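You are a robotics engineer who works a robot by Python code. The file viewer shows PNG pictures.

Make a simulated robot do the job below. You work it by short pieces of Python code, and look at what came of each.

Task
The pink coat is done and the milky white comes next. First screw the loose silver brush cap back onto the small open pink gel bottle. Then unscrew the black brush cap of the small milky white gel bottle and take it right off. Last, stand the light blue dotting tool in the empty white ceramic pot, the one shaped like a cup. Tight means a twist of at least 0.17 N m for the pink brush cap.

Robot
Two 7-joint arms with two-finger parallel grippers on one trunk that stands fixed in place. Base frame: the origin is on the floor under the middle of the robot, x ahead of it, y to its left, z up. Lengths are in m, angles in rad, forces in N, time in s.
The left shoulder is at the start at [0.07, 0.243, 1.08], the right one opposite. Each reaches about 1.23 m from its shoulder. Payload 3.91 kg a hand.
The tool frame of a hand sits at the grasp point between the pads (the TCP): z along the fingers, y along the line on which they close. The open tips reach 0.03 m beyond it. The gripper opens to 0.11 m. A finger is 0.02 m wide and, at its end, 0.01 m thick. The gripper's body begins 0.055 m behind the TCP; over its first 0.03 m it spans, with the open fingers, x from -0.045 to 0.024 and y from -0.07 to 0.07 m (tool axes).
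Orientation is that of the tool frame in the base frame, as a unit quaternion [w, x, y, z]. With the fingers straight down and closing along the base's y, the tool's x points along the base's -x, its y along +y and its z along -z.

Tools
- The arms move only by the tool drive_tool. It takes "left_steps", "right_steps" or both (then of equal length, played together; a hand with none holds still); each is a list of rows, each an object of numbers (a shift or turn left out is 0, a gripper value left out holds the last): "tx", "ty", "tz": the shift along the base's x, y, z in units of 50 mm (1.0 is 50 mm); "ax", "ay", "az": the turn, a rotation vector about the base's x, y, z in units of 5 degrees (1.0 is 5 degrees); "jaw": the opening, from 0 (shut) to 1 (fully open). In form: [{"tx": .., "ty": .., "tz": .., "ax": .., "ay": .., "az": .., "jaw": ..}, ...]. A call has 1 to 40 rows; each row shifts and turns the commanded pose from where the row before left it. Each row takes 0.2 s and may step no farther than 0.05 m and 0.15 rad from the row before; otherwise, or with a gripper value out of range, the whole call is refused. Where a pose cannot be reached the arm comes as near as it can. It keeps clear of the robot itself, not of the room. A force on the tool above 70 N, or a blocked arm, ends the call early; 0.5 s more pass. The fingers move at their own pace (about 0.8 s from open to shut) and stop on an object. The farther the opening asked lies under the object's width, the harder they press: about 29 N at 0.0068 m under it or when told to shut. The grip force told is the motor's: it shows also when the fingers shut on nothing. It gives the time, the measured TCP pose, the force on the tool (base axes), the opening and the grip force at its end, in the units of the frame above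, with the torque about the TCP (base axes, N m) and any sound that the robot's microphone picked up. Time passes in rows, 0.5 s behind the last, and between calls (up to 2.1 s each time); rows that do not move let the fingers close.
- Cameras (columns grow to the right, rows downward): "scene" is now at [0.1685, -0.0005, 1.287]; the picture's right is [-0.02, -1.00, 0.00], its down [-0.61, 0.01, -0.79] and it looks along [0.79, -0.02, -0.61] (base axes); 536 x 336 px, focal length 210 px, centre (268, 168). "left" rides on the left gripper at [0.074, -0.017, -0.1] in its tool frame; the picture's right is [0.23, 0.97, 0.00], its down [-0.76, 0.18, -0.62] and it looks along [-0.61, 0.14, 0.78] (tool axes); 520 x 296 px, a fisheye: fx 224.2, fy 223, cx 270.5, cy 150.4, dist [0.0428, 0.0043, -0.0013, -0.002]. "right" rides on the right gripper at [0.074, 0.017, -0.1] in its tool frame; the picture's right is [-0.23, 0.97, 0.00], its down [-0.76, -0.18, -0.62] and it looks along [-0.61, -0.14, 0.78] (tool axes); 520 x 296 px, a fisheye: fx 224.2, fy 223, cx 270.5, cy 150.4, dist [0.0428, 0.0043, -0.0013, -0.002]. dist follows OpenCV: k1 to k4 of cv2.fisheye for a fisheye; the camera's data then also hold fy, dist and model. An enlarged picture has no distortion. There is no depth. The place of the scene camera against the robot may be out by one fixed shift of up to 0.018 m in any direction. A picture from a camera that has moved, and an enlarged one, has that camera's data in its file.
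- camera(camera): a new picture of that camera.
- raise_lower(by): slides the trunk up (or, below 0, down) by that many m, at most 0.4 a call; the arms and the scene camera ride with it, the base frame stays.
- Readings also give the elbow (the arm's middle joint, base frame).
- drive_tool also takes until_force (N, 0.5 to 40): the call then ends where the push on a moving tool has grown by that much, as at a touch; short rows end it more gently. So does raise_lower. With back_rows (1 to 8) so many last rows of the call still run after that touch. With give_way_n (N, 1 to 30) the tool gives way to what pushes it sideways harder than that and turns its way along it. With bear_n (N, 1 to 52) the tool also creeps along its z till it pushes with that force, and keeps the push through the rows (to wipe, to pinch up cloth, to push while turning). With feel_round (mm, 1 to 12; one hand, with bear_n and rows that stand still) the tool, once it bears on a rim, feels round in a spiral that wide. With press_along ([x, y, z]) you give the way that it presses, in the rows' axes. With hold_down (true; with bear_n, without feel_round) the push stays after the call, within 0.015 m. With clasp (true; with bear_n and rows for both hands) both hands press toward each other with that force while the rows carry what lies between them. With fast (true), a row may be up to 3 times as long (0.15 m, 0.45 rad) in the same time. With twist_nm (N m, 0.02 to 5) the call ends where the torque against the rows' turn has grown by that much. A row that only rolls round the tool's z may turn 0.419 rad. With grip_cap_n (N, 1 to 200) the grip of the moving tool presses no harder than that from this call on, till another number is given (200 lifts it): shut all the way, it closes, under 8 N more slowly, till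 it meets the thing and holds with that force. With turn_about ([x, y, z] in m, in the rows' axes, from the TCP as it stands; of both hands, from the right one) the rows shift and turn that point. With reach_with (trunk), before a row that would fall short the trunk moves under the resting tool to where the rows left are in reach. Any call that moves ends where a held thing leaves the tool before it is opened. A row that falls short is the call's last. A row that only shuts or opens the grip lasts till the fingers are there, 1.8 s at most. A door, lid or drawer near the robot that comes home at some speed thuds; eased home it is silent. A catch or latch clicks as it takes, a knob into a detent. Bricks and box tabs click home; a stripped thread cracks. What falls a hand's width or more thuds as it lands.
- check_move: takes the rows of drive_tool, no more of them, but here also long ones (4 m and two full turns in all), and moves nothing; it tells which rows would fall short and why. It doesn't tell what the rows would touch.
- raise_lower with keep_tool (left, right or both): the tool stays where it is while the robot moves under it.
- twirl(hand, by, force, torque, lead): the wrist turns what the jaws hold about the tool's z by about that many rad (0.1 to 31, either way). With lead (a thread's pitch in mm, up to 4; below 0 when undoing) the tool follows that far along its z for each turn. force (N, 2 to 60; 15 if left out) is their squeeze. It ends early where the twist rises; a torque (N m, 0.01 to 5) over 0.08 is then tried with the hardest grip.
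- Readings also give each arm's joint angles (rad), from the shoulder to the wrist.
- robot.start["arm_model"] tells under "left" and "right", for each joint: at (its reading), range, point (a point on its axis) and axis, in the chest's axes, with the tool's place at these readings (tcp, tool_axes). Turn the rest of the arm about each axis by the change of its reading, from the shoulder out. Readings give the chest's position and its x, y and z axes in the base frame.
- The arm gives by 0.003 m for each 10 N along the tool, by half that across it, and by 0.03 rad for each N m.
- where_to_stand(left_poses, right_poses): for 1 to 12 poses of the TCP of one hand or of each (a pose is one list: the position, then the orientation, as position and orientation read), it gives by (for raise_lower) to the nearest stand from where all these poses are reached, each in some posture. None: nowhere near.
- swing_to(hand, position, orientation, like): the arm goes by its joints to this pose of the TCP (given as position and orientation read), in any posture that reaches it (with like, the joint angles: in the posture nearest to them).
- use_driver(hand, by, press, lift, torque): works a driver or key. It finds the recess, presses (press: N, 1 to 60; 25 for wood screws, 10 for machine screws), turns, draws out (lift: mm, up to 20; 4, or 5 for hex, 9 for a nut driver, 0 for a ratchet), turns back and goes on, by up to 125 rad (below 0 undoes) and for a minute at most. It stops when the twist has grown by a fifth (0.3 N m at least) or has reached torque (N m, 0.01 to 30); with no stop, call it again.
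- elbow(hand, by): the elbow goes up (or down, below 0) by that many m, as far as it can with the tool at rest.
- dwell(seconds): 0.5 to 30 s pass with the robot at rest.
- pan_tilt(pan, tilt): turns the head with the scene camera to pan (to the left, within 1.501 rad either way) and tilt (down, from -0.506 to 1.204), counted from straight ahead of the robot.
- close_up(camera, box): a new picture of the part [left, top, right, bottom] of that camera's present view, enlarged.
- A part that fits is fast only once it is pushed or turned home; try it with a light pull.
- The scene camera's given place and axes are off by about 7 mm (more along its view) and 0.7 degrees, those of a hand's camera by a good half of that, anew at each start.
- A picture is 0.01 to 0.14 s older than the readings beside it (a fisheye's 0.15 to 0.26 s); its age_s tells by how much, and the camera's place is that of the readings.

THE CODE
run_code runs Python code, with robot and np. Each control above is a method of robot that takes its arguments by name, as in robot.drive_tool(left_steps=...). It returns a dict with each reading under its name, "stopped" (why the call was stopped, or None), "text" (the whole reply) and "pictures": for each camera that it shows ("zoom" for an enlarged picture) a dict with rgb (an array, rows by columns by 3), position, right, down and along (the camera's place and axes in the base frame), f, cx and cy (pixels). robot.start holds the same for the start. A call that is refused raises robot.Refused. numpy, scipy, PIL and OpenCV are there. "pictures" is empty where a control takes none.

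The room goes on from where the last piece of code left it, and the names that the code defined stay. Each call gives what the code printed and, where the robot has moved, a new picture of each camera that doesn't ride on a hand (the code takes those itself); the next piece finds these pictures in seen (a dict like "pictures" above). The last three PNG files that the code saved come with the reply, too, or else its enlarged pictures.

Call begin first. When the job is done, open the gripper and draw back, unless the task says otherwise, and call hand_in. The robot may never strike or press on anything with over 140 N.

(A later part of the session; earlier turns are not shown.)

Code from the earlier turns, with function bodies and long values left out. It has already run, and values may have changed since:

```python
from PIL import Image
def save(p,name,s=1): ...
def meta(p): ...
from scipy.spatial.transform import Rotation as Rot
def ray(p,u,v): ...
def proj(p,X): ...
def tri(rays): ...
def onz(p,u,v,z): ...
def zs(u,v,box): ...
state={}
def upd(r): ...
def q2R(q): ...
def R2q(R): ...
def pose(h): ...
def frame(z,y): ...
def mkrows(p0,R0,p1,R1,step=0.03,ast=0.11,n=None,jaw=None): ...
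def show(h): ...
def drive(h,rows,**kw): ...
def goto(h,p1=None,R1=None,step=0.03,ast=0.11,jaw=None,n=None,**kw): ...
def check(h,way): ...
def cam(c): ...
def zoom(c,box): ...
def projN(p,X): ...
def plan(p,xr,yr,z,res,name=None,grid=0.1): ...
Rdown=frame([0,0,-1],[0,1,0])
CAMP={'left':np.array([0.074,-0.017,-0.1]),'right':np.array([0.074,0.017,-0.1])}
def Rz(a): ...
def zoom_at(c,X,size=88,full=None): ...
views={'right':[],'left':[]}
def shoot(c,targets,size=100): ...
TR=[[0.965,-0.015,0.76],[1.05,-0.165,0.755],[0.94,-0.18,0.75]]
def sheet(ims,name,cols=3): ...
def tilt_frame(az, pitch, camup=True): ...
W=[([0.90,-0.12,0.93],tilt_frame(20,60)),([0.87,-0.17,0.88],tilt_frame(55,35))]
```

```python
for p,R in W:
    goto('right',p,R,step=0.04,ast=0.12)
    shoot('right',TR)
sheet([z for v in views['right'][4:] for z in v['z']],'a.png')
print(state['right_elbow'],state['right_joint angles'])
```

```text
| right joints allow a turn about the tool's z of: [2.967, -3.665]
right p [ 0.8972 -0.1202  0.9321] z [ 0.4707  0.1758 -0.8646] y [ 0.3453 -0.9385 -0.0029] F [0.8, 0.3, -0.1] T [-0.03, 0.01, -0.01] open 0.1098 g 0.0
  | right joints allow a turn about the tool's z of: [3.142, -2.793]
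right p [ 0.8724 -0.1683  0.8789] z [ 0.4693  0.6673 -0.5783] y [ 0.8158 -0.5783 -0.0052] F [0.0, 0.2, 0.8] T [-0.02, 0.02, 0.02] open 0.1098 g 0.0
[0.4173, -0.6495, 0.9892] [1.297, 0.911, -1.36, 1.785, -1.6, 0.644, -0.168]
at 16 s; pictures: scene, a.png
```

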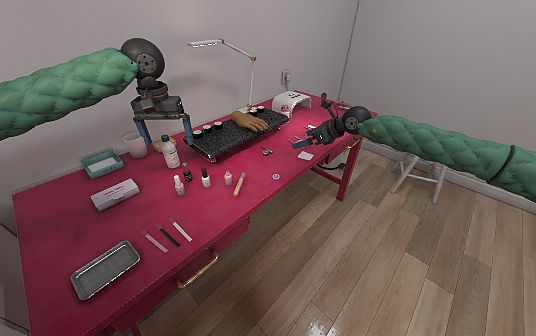

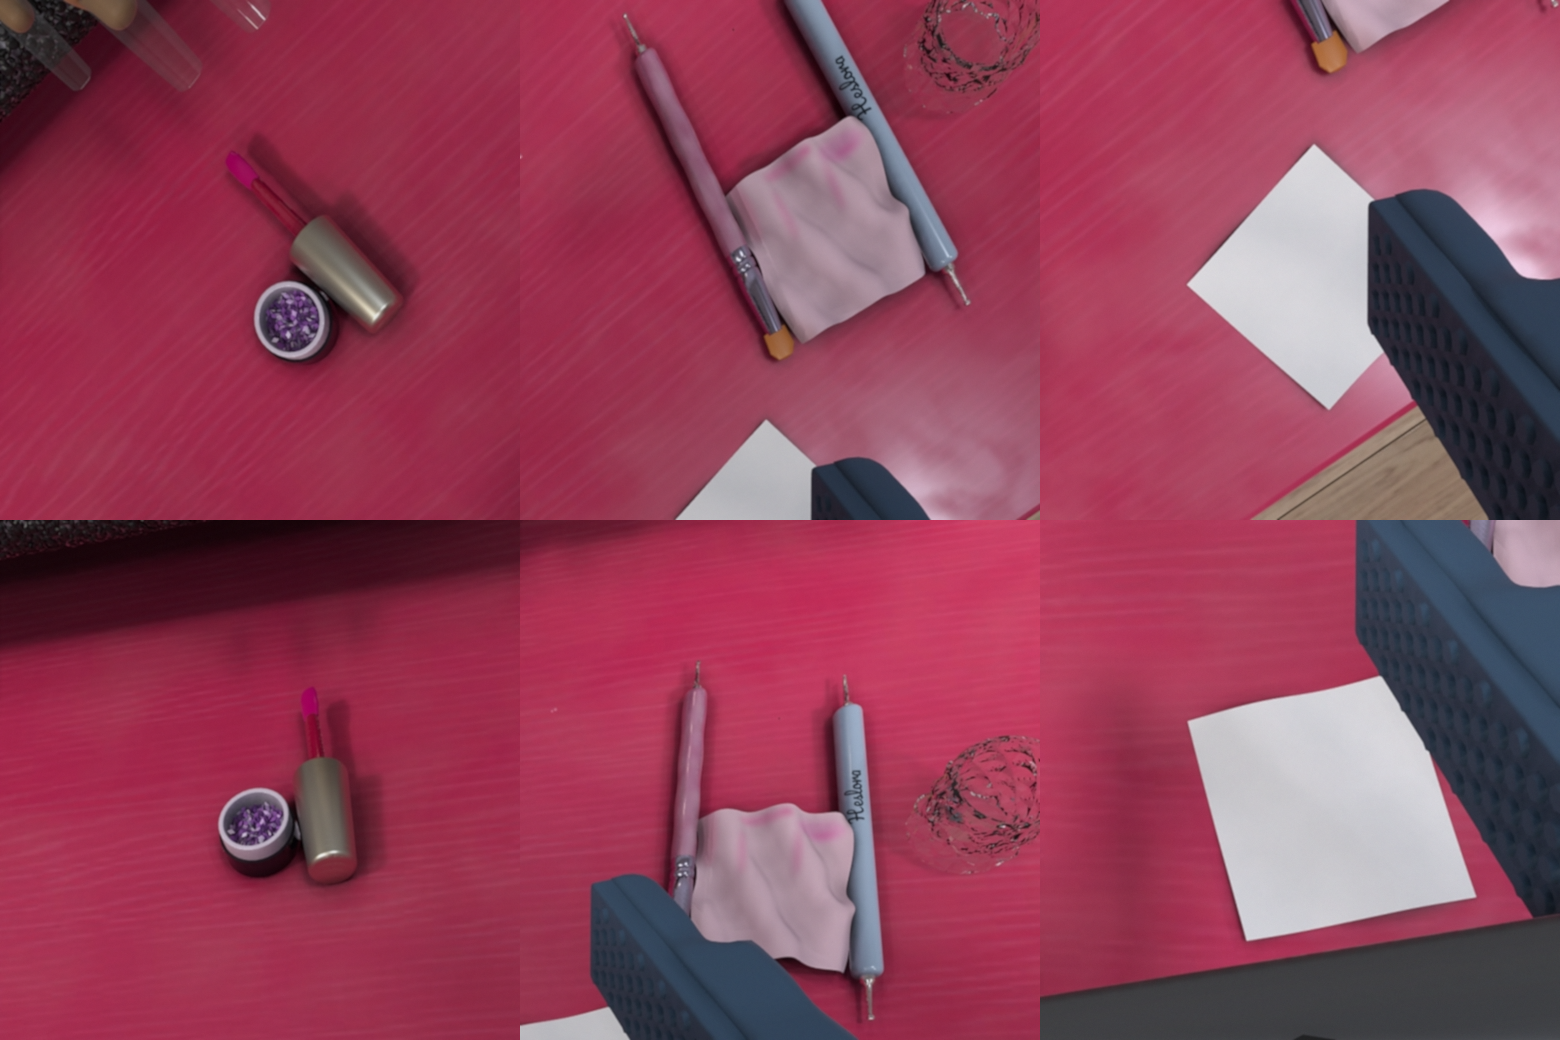

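```python
from scipy.optimize import least_squares
CAL={'right':np.zeros(6),'left':np.zeros(6),'scene':np.zeros(6)}
def fix(p,c=None,k=None):
    if k is None: k=CAL[c or p['cam']]
    Rc=np.column_stack([p['right'],p['down'],p['along']])
    U,_,Vt=np.linalg.svd(Rc);Rc=U@Vt
    q=dict(p); q['position']=p['position']+Rc@k[:3]
    Rn=Rc@Rot.from_rotvec(k[3:6]).as_matrix(); q['right'],q['down'],q['along']=Rn.T
    return q
V=views['right']
obsR=[(0,2,'A',331,404),(0,2,'B',363,259),(0,2,'C',183,199),(0,2,'D',167,350),(0,1,'A',140,79),(0,1,'pt',447,338),(0,1,'bf',346,404),(0,1,'s1',484,100),(0,1,'s2',496,114),(0,1,'s3',507,128),(0,0,'pot',228,267),
(1,0,'pot',213,293),(1,1,'pt',417,176),(1,1,'bf',410,285),(1,1,'bn',67,382),(1,2,'A',364,296),(1,2,'B',258,189),(1,2,'C',129,285),(1,2,'D',239,372),
(2,0,'pot',254,80),(2,1,'bf',410,61),(2,1,'bn',258,480),(2,2,'A',356,208),(2,2,'B',182,236),(2,2,'C',213,401),(2,2,'D',369,373),
(3,0,'pot',299,316),(3,0,'s3',474,52),(3,0,'s2',484,72),(3,0,'s1',496,94),(3,1,'A',246,188),(3,1,'B',148,334),(3,1,'D',377,269),
(4,0,'pot',292,320),(4,1,'pt',106,16),(4,1,'bn',447,302),(4,2,'A',274,144),(4,2,'B',147,285),(4,2,'C',289,409),
(5,0,'pot',255,298),(5,1,'pt',178,144),(5,1,'bf',325,157),(5,1,'bn',351,498),(5,2,'B',148,201),(5,2,'C',207,420),(5,2,'D',435,377)]
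OBS=[(V[a]['z'][b],n,u,v) for a,b,n,u,v in obsR]
def bundle(OBS,cams,verbose=True,prior={'right':(0.004,0.007),'left':(0.004,0.007),'scene':(0.015,0.012)}):
    names=sorted(set(o[1] for o in OBS))
    X0=[tri([ray(fix(o[0]),o[2],o[3]) for o in OBS if o[1]==n])[0] for n in names]
    def res(x):
        ks={c:x[6*i:6*i+6] for i,c in enumerate(cams)}; X=x[6*len(cams):].reshape(-1,3); r=[]
        for p,n,u,v in OBS:
            q=fix(p,k=ks.get(p['cam'],CAL[p['cam']])); P=X[names.index(n)]
            o,d=ray(q,u,v); e=(P-o)-d*((P-o)@d); r+=list(e/0.0003)
        for c in cams: r+=list(ks[c][:3]/prior[c][0])+list(ks[c][3:]/prior[c][1])
        return np.array(r)
    s=least_squares(res,np.concatenate([CAL[c] for c in cams]+X0),loss='soft_l1',x_scale=0.001)
    e=np.linalg.norm(s.fun[:3*len(OBS)].reshape(-1,3),axis=1)*0.3
    sd=np.sqrt(np.diag(np.linalg.inv(s.jac.T@s.jac)))
    for i,c in enumerate(cams): CAL[c]=s.x[6*i:6*i+6]; print(c,CAL[c],'sd',sd[6*i:6*i+6])
    P=dict(zip(names,s.x[6*len(cams):].reshape(-1,3)))
    if verbose: print('err mm',np.round(e,1)); [print(n,P[n]) for n in names]
    return P
P=bundle(OBS,['right'])
```

```text
right [-0.0047 -0.0012  0.001  -0.0056  0.0106  0.0031] sd [0.0012 0.0012 0.0009 0.0034 0.0037 0.0029]
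err mm [0.3 1.  1.8 2.  0.3 0.6 0.6 0.2 0.2 0.4 0.3 0.9 6.3 5.  5.9 5.1 3.9 5.2 4.8 1.9 1.6 0.2 0.3 0.7 1.3 0.4 1.6 0.4 0.2 0.2 0.2 0.8 1.  0.5 1.2 2.7 1.5
 1.1 1.8 1.7 0.7 0.8 0.1 0.4 0.  0.6]
A [ 0.9759 -0.1801  0.7595]
B [ 0.9336 -0.1537  0.7547]
C [ 0.9041 -0.1997  0.7563]
D [ 0.9455 -0.2268  0.7555]
bf [ 1.1116 -0.1563  0.7586]
bn [ 1.0178 -0.236   0.7583]
pot [ 0.9559 -0.0171  0.7631]
pt [ 1.0923 -0.115   0.7558]
s1 [ 1.0072 -0.0854  0.755 ]
s2 [ 1.0127 -0.0828  0.7545]
s3 [ 1.0178 -0.0806  0.7551]
at 16 s; pictures: none, as the robot has not moved
```

```python
for v in V:
    print(v['tcp'][0],Rot.from_matrix(v['tcp'][1]).as_rotvec())
    for z in [v['full']]+v['z']: print('   ',z['position'],z['right'],z['along'],z['f'],z['cx'],z['cy'],z['age_s'], 'rel',v['tcp'][1].T@(z['position']-v['tcp'][0]))
for p,n,u,v in OBS:
    o,d=ray(fix(p),u,v); X=o+d*(P[n][2]-o[2])/d[2]; print(n,np.round((X-P[n])[:2]*1000,1),end='; ')
```

```text
[ 0.9289 -0.0838  0.9509] [-0.     -3.1396  0.0031]
    [ 0.8575 -0.0679  1.0514] [ 0.2272  0.9738 -0.0019] [ 0.607  -0.1432 -0.7817] 224.2 270.5 150.4 0.219 rel [ 0.0716  0.0157 -0.1004]
    [ 0.8575 -0.0679  1.0514] [ 0.2272  0.9738 -0.0019] [ 0.607  -0.1432 -0.7817] 919.6 -16.2 645.9 0.219 rel [ 0.0716  0.0157 -0.1004]
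    [ 0.8575 -0.0679  1.0514] [ 0.2272  0.9738 -0.0019] [ 0.607  -0.1432 -0.7817] 1095.3 420.5 331.6 0.219 rel [ 0.0716  0.0157 -0.1004]
    [ 0.8575 -0.0679  1.0514] [ 0.2272  0.9738 -0.0019] [ 0.607  -0.1432 -0.7817] 931.5 570.6 618.1 0.219 rel [ 0.0716  0.0157 -0.1004]
[ 0.9312 -0.0374  0.9293] [ 1.5739  2.712  -0.0063]
    [0.9094 0.035  1.0288] [ 0.9586  0.2847 -0.0001] [ 0.1784 -0.6007 -0.7793] 224.2 270.5 150.4 0.246 rel [ 0.073   0.0169 -0.1   ]
    [0.9094 0.035  1.0288] [ 0.9586  0.2847 -0.0001] [ 0.1784 -0.6007 -0.7793] 889.2 102.1 719.9 0.246 rel [ 0.073   0.0169 -0.1   ]
    [0.9094 0.035  1.0288] [ 0.9586  0.2847 -0.0001] [ 0.1784 -0.6007 -0.7793] 1077.7 7.6 229.7 0.246 rel [ 0.073   0.0169 -0.1   ]
    [0.9094 0.035  1.0288] [ 0.9586  0.2847 -0.0001] [ 0.1784 -0.6007 -0.7793] 1108.1 367.9 283.4 0.246 rel [ 0.073   0.0169 -0.1   ]
[ 0.9677 -0.1215  0.9514] [2.7137 1.5749 0.0094]
    [ 1.0175 -0.0656  1.0522] [ 0.731  -0.6823  0.0042] [-0.4201 -0.4551 -0.7851] 224.2 270.5 150.4 0.221 rel [ 0.0736  0.0162 -0.1005]
    [ 1.0175 -0.0656  1.0522] [ 0.731  -0.6823  0.0042] [-0.4201 -0.4551 -0.7851] 834.8 543.8 711.3 0.221 rel [ 0.0736  0.0162 -0.1005]
    [ 1.0175 -0.0656  1.0522] [ 0.731  -0.6823  0.0042] [-0.4201 -0.4551 -0.7851] 821.7 -52.4 708.7 0.221 rel [ 0.0736  0.0162 -0.1005]
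    [ 1.0175 -0.0656  1.0522] [ 0.731  -0.6823  0.0042] [-0.4201 -0.4551 -0.7851] 1054.7 188.4 540.8 0.221 rel [ 0.0736  0.0162 -0.1005]
[ 0.9688 -0.0801  0.9575] [ 3.1384  0.1414 -0.0031]
    [ 1.0448 -0.0905  1.0578] [-0.1393 -0.9902 -0.0006] [-0.6177  0.0874 -0.7816] 224.2 270.5 150.4 0.232 rel [ 0.0746  0.0172 -0.1005]
    [ 1.0448 -0.0905  1.0578] [-0.1393 -0.9902 -0.0006] [-0.6177  0.0874 -0.7816] 922.4 488.5 663.1 0.232 rel [ 0.0746  0.0172 -0.1005]
    [ 1.0448 -0.0905  1.0578] [-0.1393 -0.9902 -0.0006] [-0.6177  0.0874 -0.7816] 875.2 -81.9 656.3 0.232 rel [ 0.0746  0.0172 -0.1005]
[ 0.8972 -0.1202  0.9321] [-2.9004 -0.5154 -0.7808]
    [ 0.9182 -0.1311  1.0572] [ 0.1482 -0.9821 -0.1165] [-0.1761  0.0898 -0.9803] 224.2 270.5 150.4 0.228 rel [ 0.0767  0.0171 -0.1002]
    [ 0.9182 -0.1311  1.0572] [ 0.1482 -0.9821 -0.1165] [-0.1761  0.0898 -0.9803] 926.9 518.0 646.9 0.228 rel [ 0.0767  0.0171 -0.1002]
    [ 0.9182 -0.1311  1.0572] [ 0.1482 -0.9821 -0.1165] [-0.1761  0.0898 -0.9803] 829.7 -36.6 710.6 0.228 rel [ 0.0767  0.0171 -0.1002]
    [ 0.9182 -0.1311  1.0572] [ 0.1482 -0.9821 -0.1165] [-0.1761  0.0898 -0.9803] 994.5 -64.5 493.4 0.228 rel [ 0.0767  0.0171 -0.1002]
[ 0.8724 -0.1683  0.8789] [-2.1923 -1.1295 -1.1295]
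    [ 0.8672 -0.2106  0.9962] [ 0.7173 -0.6704 -0.1899] [ 0.049   0.3204 -0.946 ] 224.2 270.5 150.4 0.237 rel [ 0.0741  0.0196 -0.0985]
    [ 0.8672 -0.2106  0.9962] [ 0.7173 -0.6704 -0.1899] [ 0.049   0.3204 -0.946 ] 919.6 317.0 722.1 0.237 rel [ 0.0741  0.0196 -0.0985]
    [ 0.8672 -0.2106  0.9962] [ 0.7173 -0.6704 -0.1899] [ 0.049   0.3204 -0.946 ] 752.1 -226.3 584.0 0.237 rel [ 0.0741  0.0196 -0.0985]
    [ 0.8672 -0.2106  0.9962] [ 0.7173 -0.6704 -0.1899] [ 0.049   0.3204 -0.946 ] 1028.2 -90.0 288.2 0.237 rel [ 0.0741  0.0196 -0.0985]
A [ 0.2 -0.2]; B [ 1.  -0.3]; C [1.7 0.6]; D [2.  0.1]; A [0.1 0.2]; pt [0.5 0.3]; bf [0.7 0.1]; s1 [0.  0.2]; s2 [0.  0.2]; s3 [0.  0.4]; pot [ 0.2 -0.3]; pot [-0.9 -0. ]; pt [-4.2 -4.7]; bf [-4.  -3.1]; bn [-5.9 -1. ]; A [-5.3  1.1]; B [-3.8  1.5]; C [-5.   1.7]; D [-4.9  0.9]; pot [-1.8  0.6]; bf [-0.1  1.7]; bn [-0.   0.2]; A [-0.1  0.3]; B [-0.7  0. ]; C [-1.2 -0.8]; D [ 0.2 -0.4]; pot [1.7 0.3]; s3 [-0.  -0.4]; s2 [-0.  -0.2]; s1 [-0.  -0.2]; A [-0.1 -0.1]; B [-0.3  0.8]; D [-0.9  0.4]; pot [-0.5 -0.2]; pt [0.6 1. ]; bn [ 2.8 -0.2]; A [ 1.2 -1.1]; B [ 0.9 -0.6]; C [ 1.3 -1.3]; pot [ 1.8 -0.1]; pt [-0.8 -0.6]; bf [ 0.2 -0.7]; bn [ 0.1 -0.1]; B [ 0.2 -0.3]; C [0. 0.]; D [ 0.1 -0.6];
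at 16 s; pictures: none, as the robot has not moved
```

```python
def dwell(s=1.0): return upd(robot.dwell(seconds=s))
show('right'); dwell(1.0); show('right')
v=shoot('right',TR)
print(v['full']['position'],v['full']['along'],v['tcp'][1].T@(v['full']['position']-v['tcp'][0]))
dwell(1.0); show('right')
sheet(V[5]['z']+v['z'],'a.png')
```

```text
right p [ 0.8724 -0.1683  0.8789] z [ 0.4693  0.6673 -0.5783] y [ 0.8158 -0.5783 -0.0052] F [0.0, 0.2, 0.8] T [-0.02, 0.02, 0.02] open 0.1098 g 0.0
right p [ 0.8724 -0.1681  0.879 ] z [ 0.4711  0.6658 -0.5786] y [ 0.8144 -0.5802 -0.0045] F [0.5, 0.1, 0.6] T [0.02, -0.02, 0.0] open 0.1098 g 0.0
[ 0.8673 -0.2105  0.9963] [ 0.0488  0.3203 -0.9461] [ 0.074   0.0199 -0.0985]
right p [ 0.8724 -0.1681  0.879 ] z [ 0.4711  0.6658 -0.5786] y [ 0.8144 -0.5802 -0.0045] F [-0.4, 0.2, -0.4] T [0.0, -0.01, 0.01] open 0.1098 g 0.1
at 18 s; pictures: scene, a.png
```

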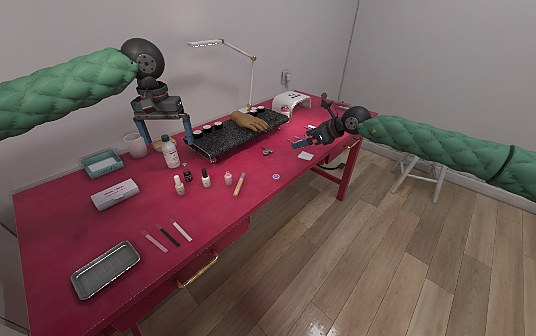

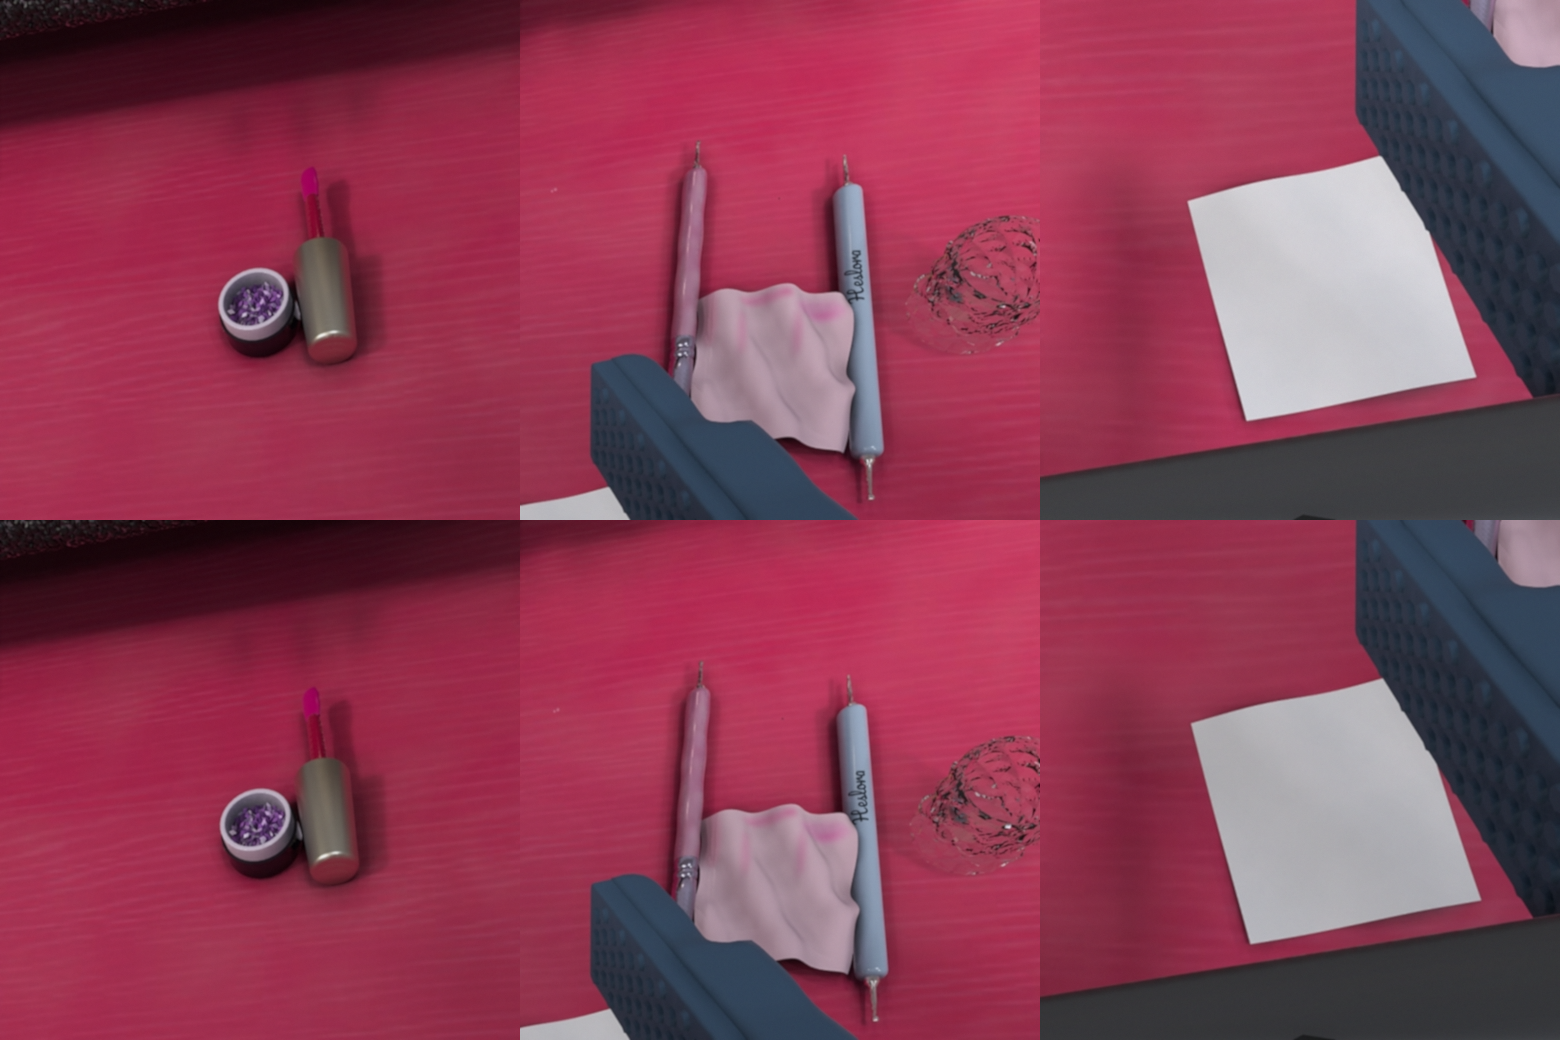

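```python
CMD={h:list(pose(h)) for h in('left','right')}
_drive=drive
def drive(h,rows,**kw):
    r=_drive(h,rows,**kw)
    if r['stopped'] or any(k in kw for k in('bear_n','give_way_n')): CMD[h]=list(pose(h))
    else:
        for w in rows:
            dR=Rot.from_rotvec(np.radians(5*np.array([w.get(k,0) for k in('ax','ay','az')]))).as_matrix()
            CMD[h][0]=CMD[h][0]+0.05*np.array([w.get(k,0) for k in('tx','ty','tz')]); CMD[h][1]=dR@CMD[h][1]
    return r
def go(h,p1=None,R1=None,step=0.03,ast=0.11,jaw=None,n=None,wait=0,quiet=False,**kw):
    p0,R0=CMD[h]
    if p1 is None:p1=p0
    if R1 is None:R1=R0
    rows=mkrows(p0,R0,p1,R1,step,ast,n,jaw)
    for i in range(0,len(rows),40):
        r=drive(h,rows[i:i+40],**kw)
        if r['stopped']:break
    if wait: dwell(wait)
    if not quiet: show(h)
    return r
V0=views['right']; views['right']=[V0[0],V0[6]]; V=views['right']
V[1]['cmd']=tuple(CMD['right'])
W=[([0.90,-0.12,0.92],tilt_frame(20,60)),([0.96,-0.09,0.96],Rz(-175)@Rdown),([0.98,-0.10,0.96],Rz(-120)@Rdown),([0.94,-0.07,0.94],Rz(-60)@Rdown),([0.95,-0.10,0.93],Rz(10)@Rdown),([0.88,-0.14,0.90],tilt_frame(10,65,False))]
check('right',W)
for p,R in W:
    go('right',p,R,step=0.04,ast=0.12,wait=1.0,quiet=True)
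    v=shoot('right',TR); v['cmd']=tuple(CMD['right'])
for v in V[1:]:
    pc,Rc=v['cmd'];pt,Rt=v['tcp'];f=v['full'];Rcam=np.column_stack([f['right'],f['down'],f['along']])
    print('read-cmd',(pt-pc)*1e3,Rot.from_matrix(Rt@Rc.T).as_rotvec(),' cam-cmd',(f['position']-pc-Rc@CAMP['right'])*1e3,'cam-read',(f['position']-pt-Rt@CAMP['right'])*1e3,Rot.from_matrix(Rt.T@Rcam).as_rotvec(),len(v['z']))
sheet([z for v in V[2:5] for z in v['z']],'a.png');sheet([z for v in V[5:] for z in v['z']],'b.png')
```

```text
every row is in reach
  | right joints allow a turn about the tool's z of: [2.967, -3.665]
  | right joints allow a turn about the tool's z of: [2.269, -3.665]
  | right joints allow a turn about the tool's z of: [3.316, -2.618]
  | right joints allow a turn about the tool's z of: [4.189, -1.745]
  | right joints allow a turn about the tool's z of: [5.411, -0.349]
  | right joints allow a turn about the tool's z of: [5.934, -0.698]
read-cmd [0. 0. 0.] [0. 0. 0.]  cam-cmd [ 3.1033 -0.676  -0.8389] cam-read [ 3.1033 -0.676  -0.8389] [-0.4754 -0.6012  1.723 ] 3
read-cmd [ 1.5 -1.  -3. ] [-0.0032 -0.0073  0.0016]  cam-cmd [ 1.0493 -1.2429 -1.8025] cam-read [ 0.4386 -0.6663  1.0262] [-0.4787 -0.602   1.724 ] 3
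read-cmd [ 0.8 -0.7  0.7] [ 0.0043 -0.0058  0.0088]  cam-cmd [1.4999 1.0858 1.8   ] cam-read [1.1922 1.5561 0.708 ] [-0.4791 -0.6039  1.7249] 2
read-cmd [-0.8 -1.7  0.1] [0.0045 0.0003 0.0072]  cam-cmd [ 1.3776 -1.0859  1.7   ] cam-read [2.552  0.6889 1.3658] [-0.4795 -0.6028  1.724 ] 3
read-cmd [ 1.4 -1.4  1.4] [0.004  0.0069 0.0044]  cam-cmd [ 1.8776 -2.4859  2.8   ] cam-read [ 0.1042 -0.5869  0.9575] [-0.4792 -0.602   1.7235] 3
read-cmd [1.6 0.  0.6] [-0.0065  0.0055  0.0037]  cam-cmd [2.1278 2.1082 0.7   ] cam-read [-0.0036  1.7372 -0.2856] [-0.478  -0.6043  1.7257] 3
read-cmd [-0.9 -1.   0.1] [-0.0049  0.0049  0.0029]  cam-cmd [ 0.4197 -0.657  -0.057 ] cam-read [ 1.022   0.3749 -0.7072] [-0.4787 -0.6017  1.7222] 3
at 36 s; pictures: scene, a.png, b.png
```

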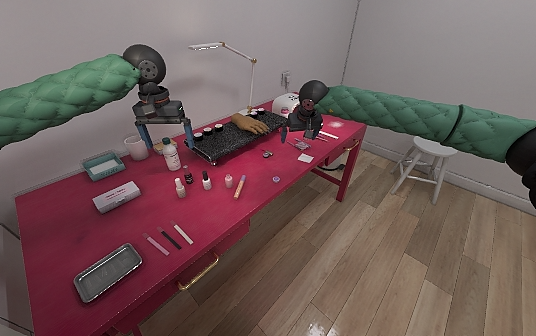

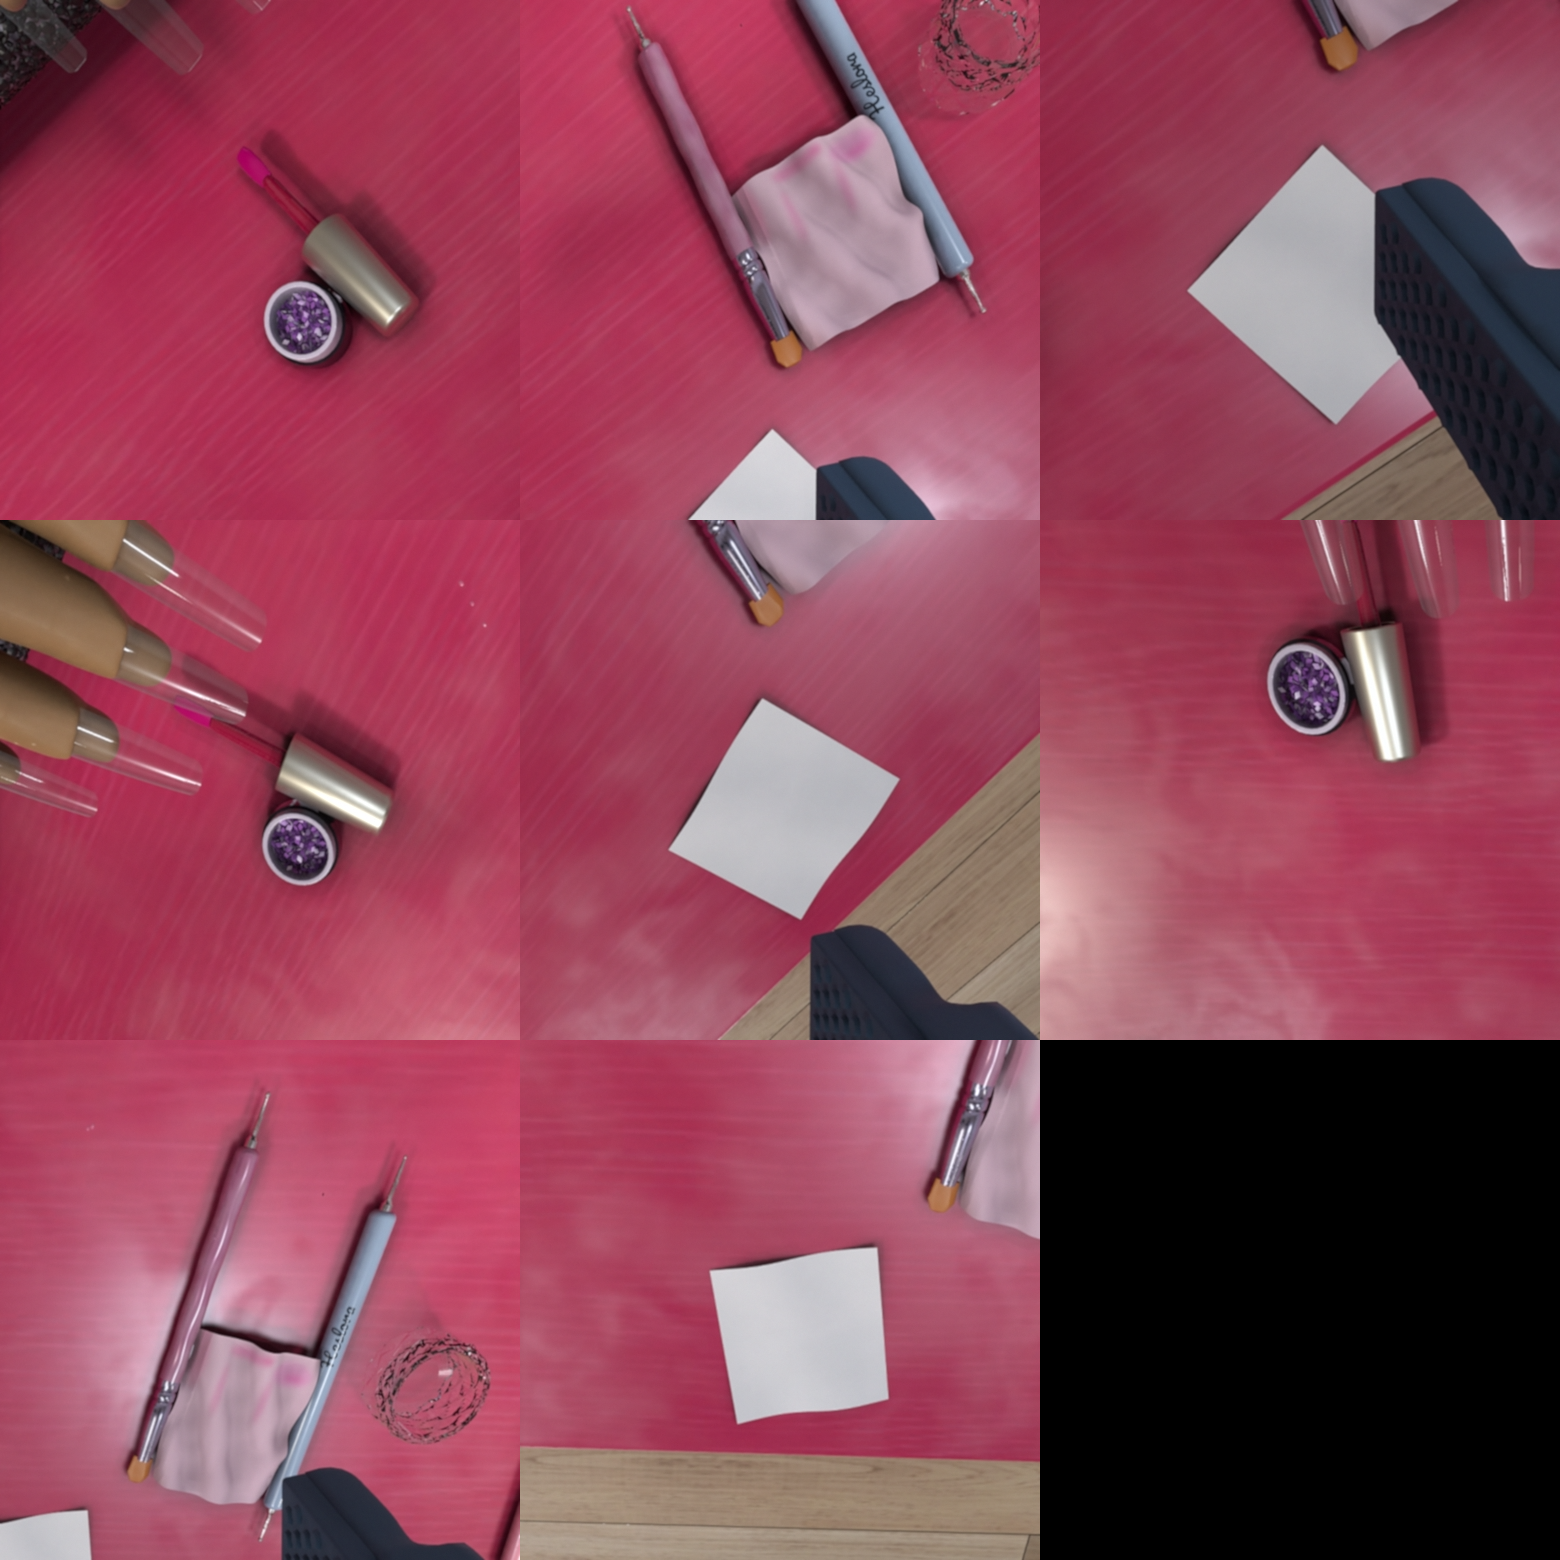

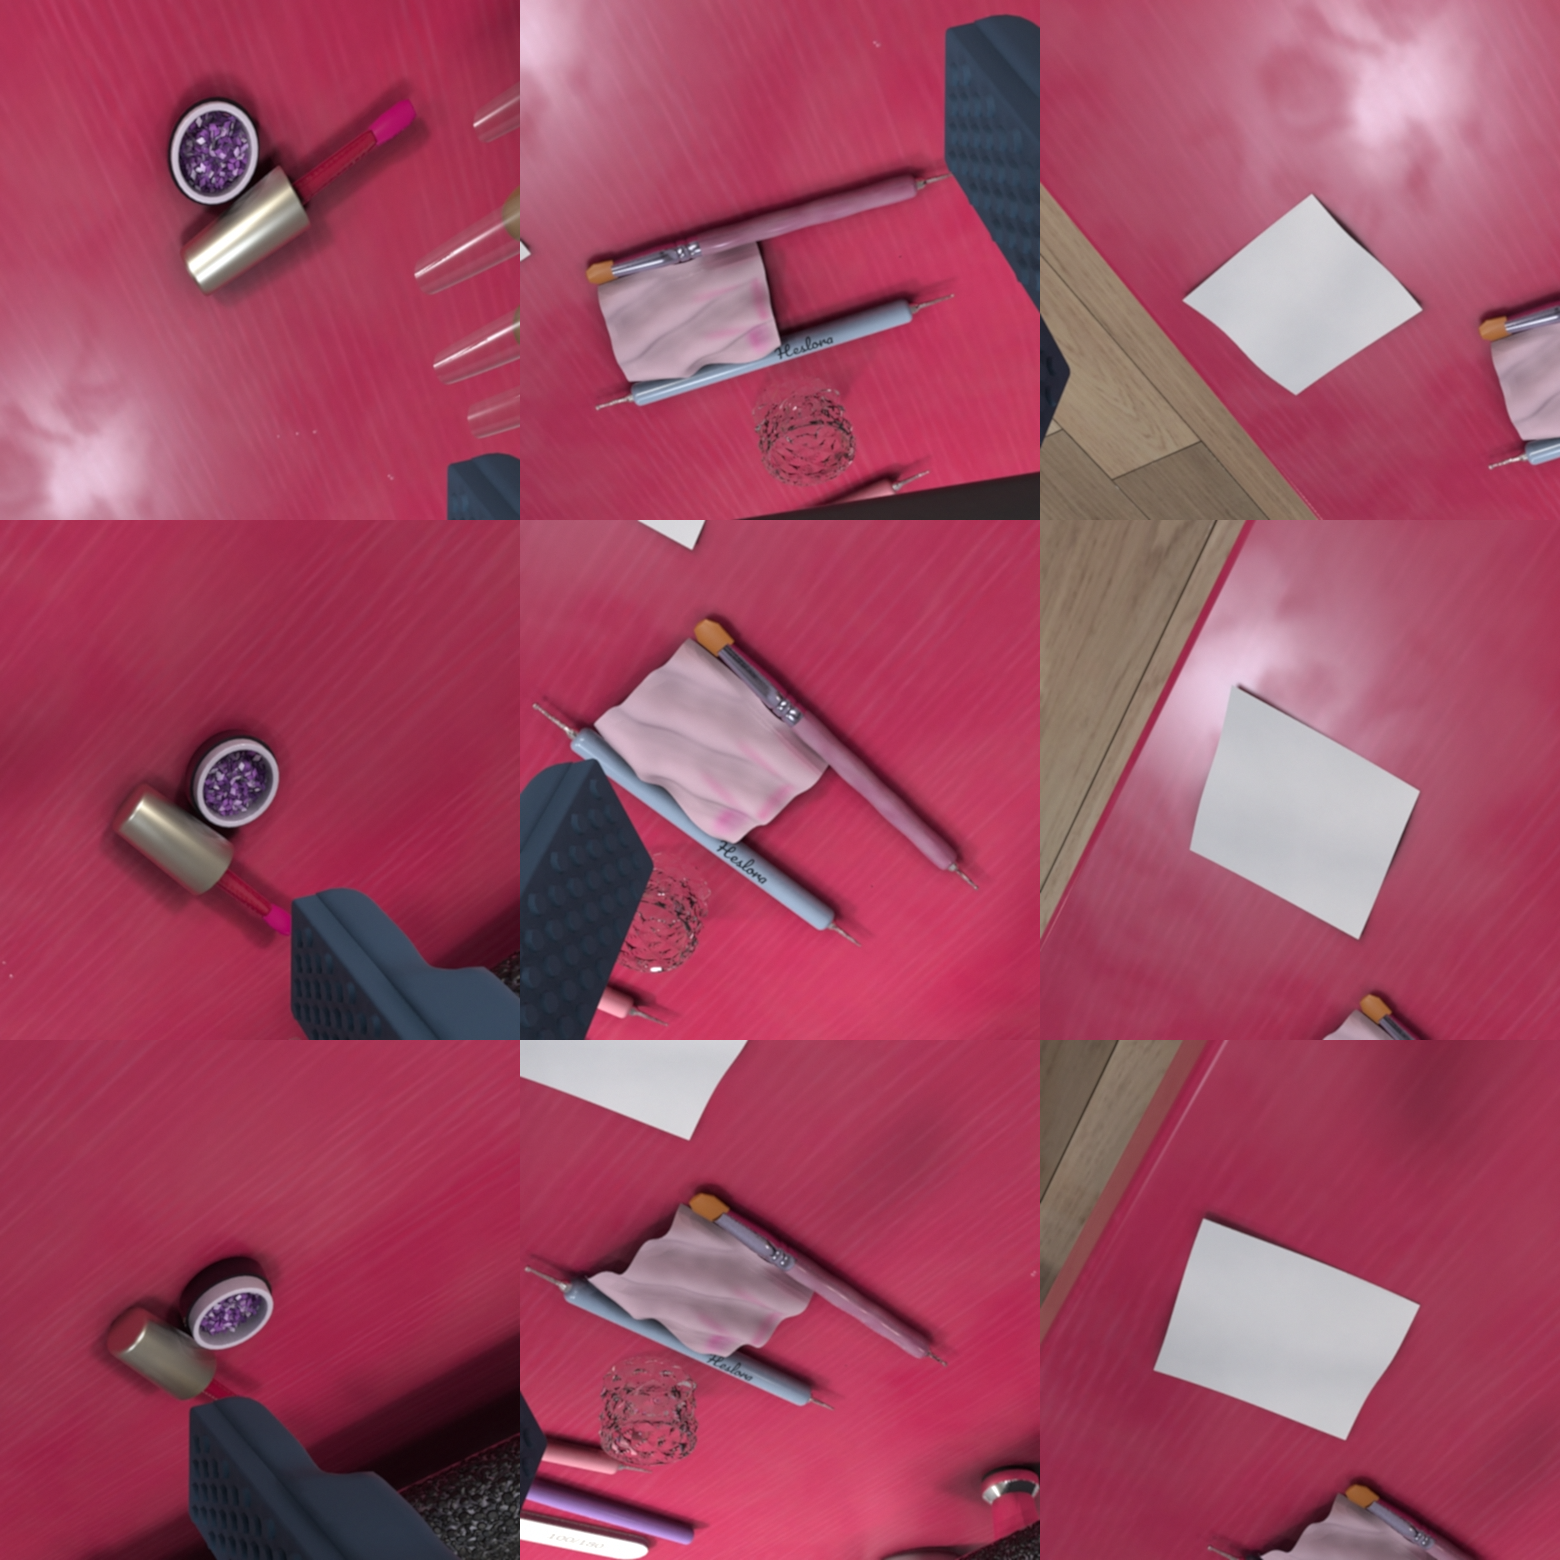

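```python
def mk(V,lst): return [(V[a]['z'][b],n,u%520,v%520) for a,b,n,u,v in lst]
obsR=[o for o in obsR if o[0]==0]+[
(1,0,'pot',257,818),(1,1,'pt',701,664),(1,1,'bf',849,677),(1,1,'bn',875,1019),(1,2,'B',1191,723),(1,2,'C',1250,944),(1,2,'D',1480,900),
(2,0,'pot',303,321),(2,1,'pt',630,8),(2,1,'bn',982,310),(2,2,'A',1322,145),(2,2,'B',1187,291),(2,2,'C',1336,424),
(3,0,'pot',299,847),(3,0,'s3',462,584),(3,0,'s2',472,604),(3,0,'s1',485,625),(3,1,'A',762,698),(3,1,'B',668,850),(3,1,'C',801,919),(3,1,'D',899,779),
(4,0,'pot',1308,689),(4,1,'pt',267,1095),(4,1,'bf',405,1158),(4,1,'bn',261,1538),(4,2,'A',877,1247),(4,2,'B',710,1271),(4,2,'C',737,1423),(4,2,'D',888,1399),
(5,0,'pot',214,152),(5,0,'s1',278,436),(5,0,'s2',297,433),(5,0,'s3',315,432),(5,1,'bf',952,296),(5,1,'bn',598,407),(5,2,'A',1422,309),(5,2,'B',1311,194),(5,2,'C',1183,300),(5,2,'D',1296,395),
(6,0,'pot',236,783),(6,1,'pt',975,886),(6,1,'bf',858,943),(6,1,'bn',535,706),(6,2,'A',1359,939),(6,2,'B',1419,791),(6,2,'C',1233,685),(6,2,'D',1190,850),
(7,0,'pot',231,1319),(7,1,'pt',944,1364),(7,1,'bf',831,1408),(7,1,'bn',528,1270),(7,2,'A',1346,1439),(7,2,'B',1419,1305),(7,2,'C',1203,1218),(7,2,'D',1154,1369)]
OBS=mk(V,obsR)
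CAL['right']=np.zeros(6)
P=bundle(OBS,['right'])
k0=CAL['right'].copy()
for mode in('tcp','cmd'):
    O2=[]
    for a,b,n,u,v in obsR:
        if mode not in V[a]: continue
        z=dict(V[a]['z'][b]); z['position']=V[a][mode][0]+V[a]['tcp'][1]@CAMP['right']; O2.append((z,n,u%520,v%520))
    print(mode); bundle(O2,['right'])
CAL['right']=k0
```

```text
right [-0.0011  0.0017  0.002   0.0055 -0.0048  0.0114] sd [0.0006 0.0005 0.0007 0.0015 0.0021 0.0025]
err mm [0.9 0.8 1.4 1.1 0.7 0.2 0.9 0.2 0.2 0.1 0.2 1.7 0.1 0.6 0.1 0.6 0.4 0.  1.7 1.7 1.4 1.4 1.  1.3 1.1 0.7 1.  0.7 0.7 1.4 0.8 0.6 1.2 0.1 1.7 2.1 1.3
 1.2 1.2 1.3 1.6 1.4 1.3 1.  0.8 0.8 1.1 1.  0.7 0.7 1.5 1.7 1.7 1.1 1.5 1.4 1.3 1.1 0.4 0.1 0.4 0.3 0.3 0.3 0.5 0.3]
A [ 0.9758 -0.1824  0.7536]
B [ 0.9333 -0.1543  0.7518]
C [ 0.9029 -0.2002  0.7539]
D [ 0.9452 -0.2285  0.7518]
bf [ 1.1136 -0.1586  0.7537]
bn [ 1.0172 -0.2374  0.7551]
pot [ 0.9572 -0.0173  0.7629]
pt [ 1.0931 -0.1169  0.7527]
s1 [ 1.007  -0.0859  0.7537]
s2 [ 1.0126 -0.0834  0.7532]
s3 [ 1.0177 -0.0811  0.7538]
tcp
right [-0.0003  0.0008 -0.0044 -0.0044 -0.0059  0.0053] sd [0.0006 0.0005 0.0009 0.0016 0.0019 0.0022]
err mm [0.5 0.8 1.8 0.6 0.9 1.4 0.4 1.  0.9 1.1 1.7 0.8 0.8 0.3 0.6 0.2 0.5 0.3 1.5 0.8 0.1 0.7 0.6 0.7 0.7 0.6 0.3 0.5 0.3 0.  0.3 0.1 0.2 1.3 1.  1.1 0.6
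 0.5 0.9 0.6 0.5 0.1 0.1 0.1 0.8 0.3 0.  0.1 0.3 0.4 0.7 0.5 0.8 1.  0.8 0.8 0.5 1.  0.3 0.3 0.6 0.6 0.1 0.1 0.2 0.1]
A [ 0.9755 -0.1839  0.7534]
B [ 0.932  -0.1554  0.7515]
C [ 0.9014 -0.2028  0.7534]
D [ 0.9445 -0.2313  0.7515]
bf [ 1.1144 -0.1587  0.7557]
bn [ 1.0182 -0.2398  0.7558]
pot [ 0.9555 -0.0158  0.7629]
pt [ 1.0918 -0.1169  0.7559]
s1 [ 1.0072 -0.0858  0.7505]
s2 [ 1.0129 -0.083   0.7503]
s3 [ 1.0182 -0.0808  0.7509]
cmd
right [-0.0032 -0.0049 -0.0009 -0.0199  0.0058  0.0012] sd [0.0007 0.0006 0.001  0.002  0.0021 0.0028]
err mm [0.7 0.7 0.2 0.3 0.3 0.2 0.3 0.2 0.4 0.7 0.8 0.5 1.3 0.2 0.4 0.3 0.3 0.6 0.6 0.5 0.8 1.2 2.2 1.6 0.9 0.9 0.9 0.5 0.6 2.3 0.3 0.3 0.4 1.2 0.7 1.  1.3
 1.2 0.7 1.9 0.7 1.1 1.  0.8 1.  0.2 0.4 1.  2.1 2.4 1.6 0.7 0.6 0.1 0.3]
A [ 0.975  -0.1817  0.7546]
B [ 0.932  -0.154   0.7529]
C [ 0.9022 -0.2007  0.7549]
D [ 0.9452 -0.2285  0.7529]
bf [ 1.1126 -0.156   0.7561]
bn [ 1.0183 -0.2368  0.756 ]
pot [ 0.9541 -0.0169  0.7633]
pt [ 1.0895 -0.1152  0.7564]
s1 [ 1.0046 -0.0847  0.7498]
s2 [ 1.0102 -0.0818  0.7499]
s3 [ 1.0154 -0.0797  0.7507]
at 36 s; pictures: none, as the robot has not moved
```

```python
def Rcam(p):
    U,_,Vt=np.linalg.svd(np.column_stack([p['right'],p['down'],p['along']])); return U@Vt
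def basepos(p):
    if p['cam']=='scene' or 'tcp' not in p: return np.array(p['position'])
    return 0.5*(p['position']+p['tcp'][0]+p['tcp'][1]@CAMP[p['cam']])
def vkey(p): return (p['cam'],)+tuple(np.round(p['position'],4))
SH={}
def fix(p,c=None,k=None,sh=None):
    if k is None: k=CAL[c or p['cam']]
    if sh is None: sh=SH.get(vkey(p),0)
    Rc=Rcam(p); q=dict(p); q['position']=basepos(p)+Rc@k[:3]+sh
    q['right'],q['down'],q['along']=(Rc@Rot.from_rotvec(k[3:6]).as_matrix()).T
    return q
def bundle(OBS,cams,verbose=True,fixed={},sig=0.0008,prior={'right':(0.003,0.007),'left':(0.003,0.007),'scene':(0.015,0.012)}):
    names=sorted(set(o[1] for o in OBS)-set(fixed)); keys=sorted(set(vkey(o[0]) for o in OBS))
    X0=[tri([ray(fix(o[0]),o[2],o[3]) for o in OBS if o[1]==n])[0] for n in names]
    nc=6*len(cams); nk=3*len(keys)
    pre=[]
    for p,n,u,v in OBS:
        q=dict(p);q['right'],q['down'],q['along']=np.eye(3); pre.append((Rcam(p),basepos(p),ray(q,u,v)[1],keys.index(vkey(p)),n,p['cam']))
    def res(x):
        ks=dict(CAL); ks.update({c:x[6*i:6*i+6] for i,c in enumerate(cams)}); Rk={c:Rot.from_rotvec(ks[c][3:]).as_matrix() for c in ks}
        sh=x[nc:nc+nk].reshape(-1,3); X=dict(zip(names,x[nc+nk:].reshape(-1,3))); X.update(fixed); r=[]
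        for Rc,bp,d0,ki,n,c in pre:
            o=bp+Rc@ks[c][:3]+sh[ki]; d=Rc@Rk[c]@d0; w=X[n]-o; r.append((w-d*(w@d))/0.0002)
        for c in cams: r+=[ks[c][:3]/prior[c][0],ks[c][3:]/prior[c][1]]
        r.append(sh.ravel()/sig)
        return np.concatenate(r)
    s=least_squares(res,np.concatenate([CAL[c] for c in cams]+[np.zeros(nk)]+X0),x_scale=0.001)
    e=np.linalg.norm(s.fun[:3*len(OBS)].reshape(-1,3),axis=1)*0.2
    sd=np.sqrt(np.diag(np.linalg.inv(s.jac.T@s.jac)))
    for i,c in enumerate(cams): CAL[c]=s.x[6*i:6*i+6]; print(c,CAL[c],'sd',sd[6*i:6*i+6])
    for k,h in zip(keys,s.x[nc:nc+nk].reshape(-1,3)): SH[k]=h
    P=dict(zip(names,s.x[nc+nk:].reshape(-1,3)))
    if verbose: print('err mm',np.round(e,1)); print('shifts',np.round(s.x[nc:nc+nk].reshape(-1,3)*1e3,1).tolist()); [print(n,P[n]) for n in names]
    return P
P=bundle(OBS,['right'])
```

```text
right [-0.0003  0.0002  0.0026  0.0008 -0.0055  0.0047] sd [0.0004 0.0009 0.0021 0.001  0.0013 0.0021]
err mm [0.3 0.1 0.8 0.4 0.1 0.2 0.9 0.3 0.1 0.2 0.8 1.1 0.2 0.3 0.5 0.2 0.3 0.4 0.3 0.5 0.3 0.1 0.2 0.1 0.3 0.2 0.1 0.2 0.1 0.3 0.3 0.2 0.  0.3 0.2 0.4 0.2
 0.2 0.1 0.2 0.3 0.2 0.2 0.1 0.4 0.1 0.1 0.1 0.3 0.2 0.6 0.2 0.2 0.4 0.3 0.2 0.1 0.3 0.3 0.2 0.  0.4 0.3 0.2 0.2 0.4]
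shifts [[0.2, 0.7, -0.0], [-0.1, -0.5, -0.1], [0.1, -0.3, -0.0], [-0.3, -0.2, 0.3], [0.6, -0.0, 0.0], [-0.2, 1.1, 0.5], [-0.5, -0.2, -0.3], [0.2, -0.6, -0.4]]
A [ 0.9756 -0.1818  0.7543]
B [ 0.9332 -0.154   0.7524]
C [ 0.9033 -0.2     0.7544]
D [ 0.9455 -0.228   0.7524]
bf [ 1.112  -0.1574  0.7551]
bn [ 1.0174 -0.2364  0.7558]
pot [ 0.956  -0.0177  0.7632]
pt [ 1.0902 -0.1161  0.7549]
s1 [ 1.0064 -0.086   0.7521]
s2 [ 1.0119 -0.0833  0.7519]
s3 [ 1.0171 -0.0811  0.7524]
at 36 s; pictures: none, as the robot has not moved
```

```python
ims=[plan(fix(V[i]['z'][0]),(0.93,1.02),(-0.06,0.03),0.760,0.00018,grid=0.01) for i in (0,2,3,4,5,6)]
sheet(ims,'a.png')
```

```text
at 36 s; pictures: a.png
```

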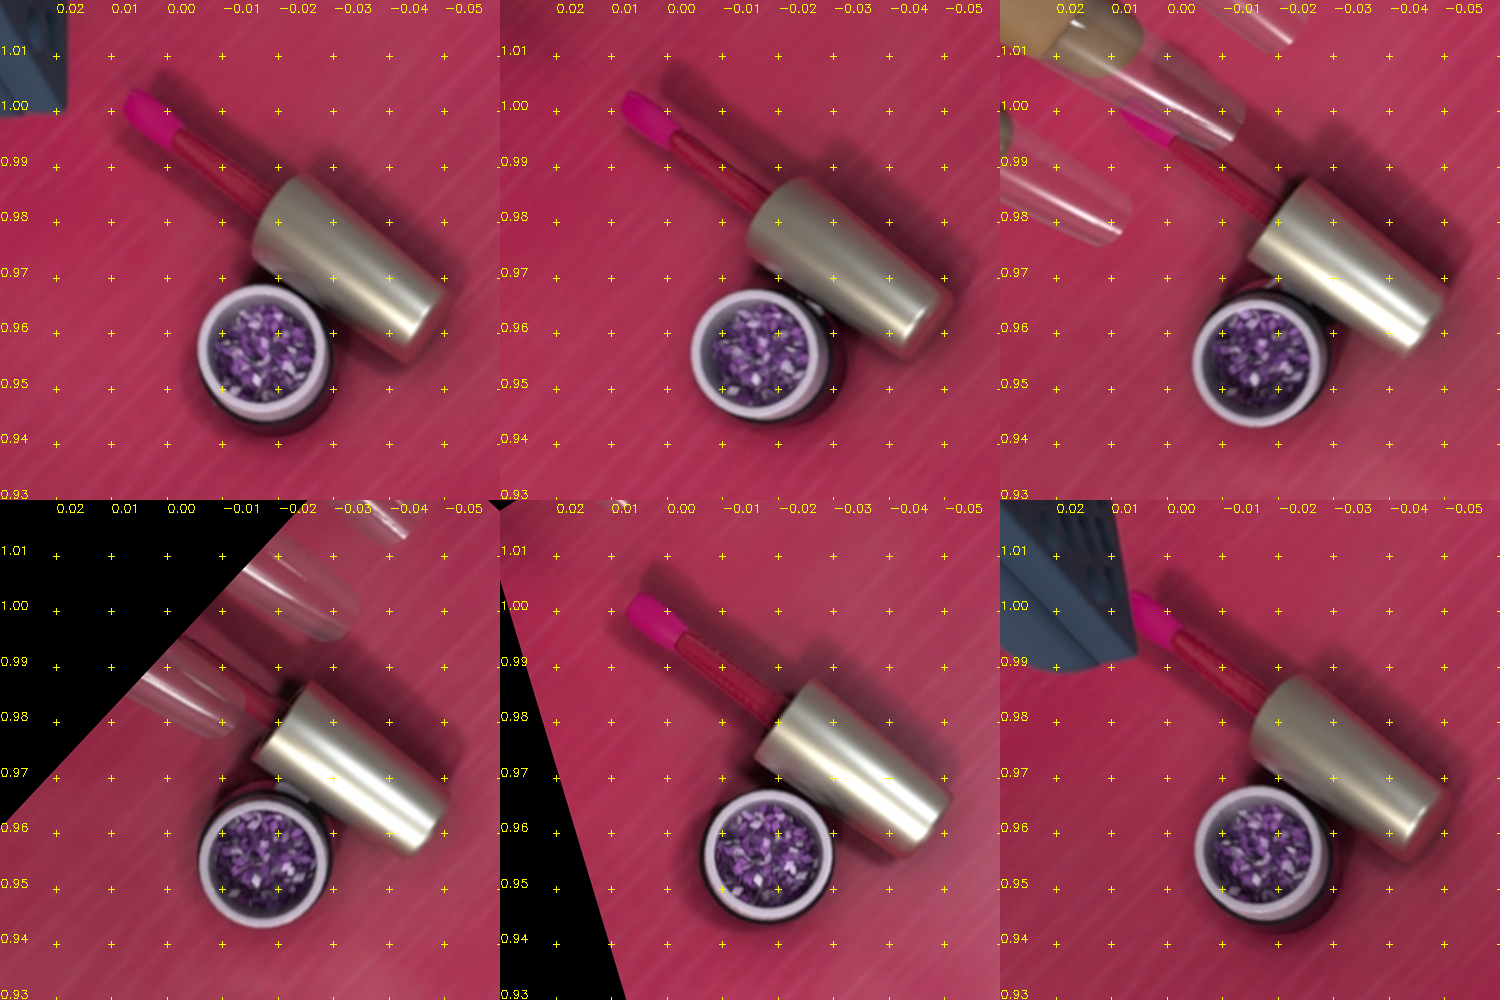

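```python
go('right',[0.80,-0.25,1.0],Rdown,step=0.04,ast=0.12,quiet=True)
go('right',[0.62,-0.15,1.05],Rz(-90)@Rdown,step=0.04,ast=0.12,wait=1)
hz1=zoom_at('scene',pose('right')[0]+[0,0,0.09],200); hz1['tcp']=pose('right')
save(hz1,'c.png',2)
TL=[[0.765,0.125,0.78],[0.76,0.25,0.79],[0.80,-0.045,0.755]]
shoot('left',TL)
W=[([0.76,0.17,0.97],Rz(-60)@Rdown),([0.74,0.14,0.97],Rz(-130)@Rdown),([0.72,0.15,0.97],Rz(-180)@Rdown),([0.66,0.16,0.92],tilt_frame(-15,50)),([0.62,0.17,0.87],tilt_frame(-15,25))]
check('left',W)
```

```text
| right joints allow a turn about the tool's z of: [5.236, -0.698]
  | right joints allow a turn about the tool's z of: [3.316, -2.793]
right p [ 0.6194 -0.1511  1.0502] z [-0.      0.0028 -1.    ] y [1.     0.0085 0.    ] F [0.0, -0.1, 0.5] T [0.03, 0.01, -0.01] open 0.1098 g 0.0
every row is in reach
at 43 s; pictures: scene, c.png
```

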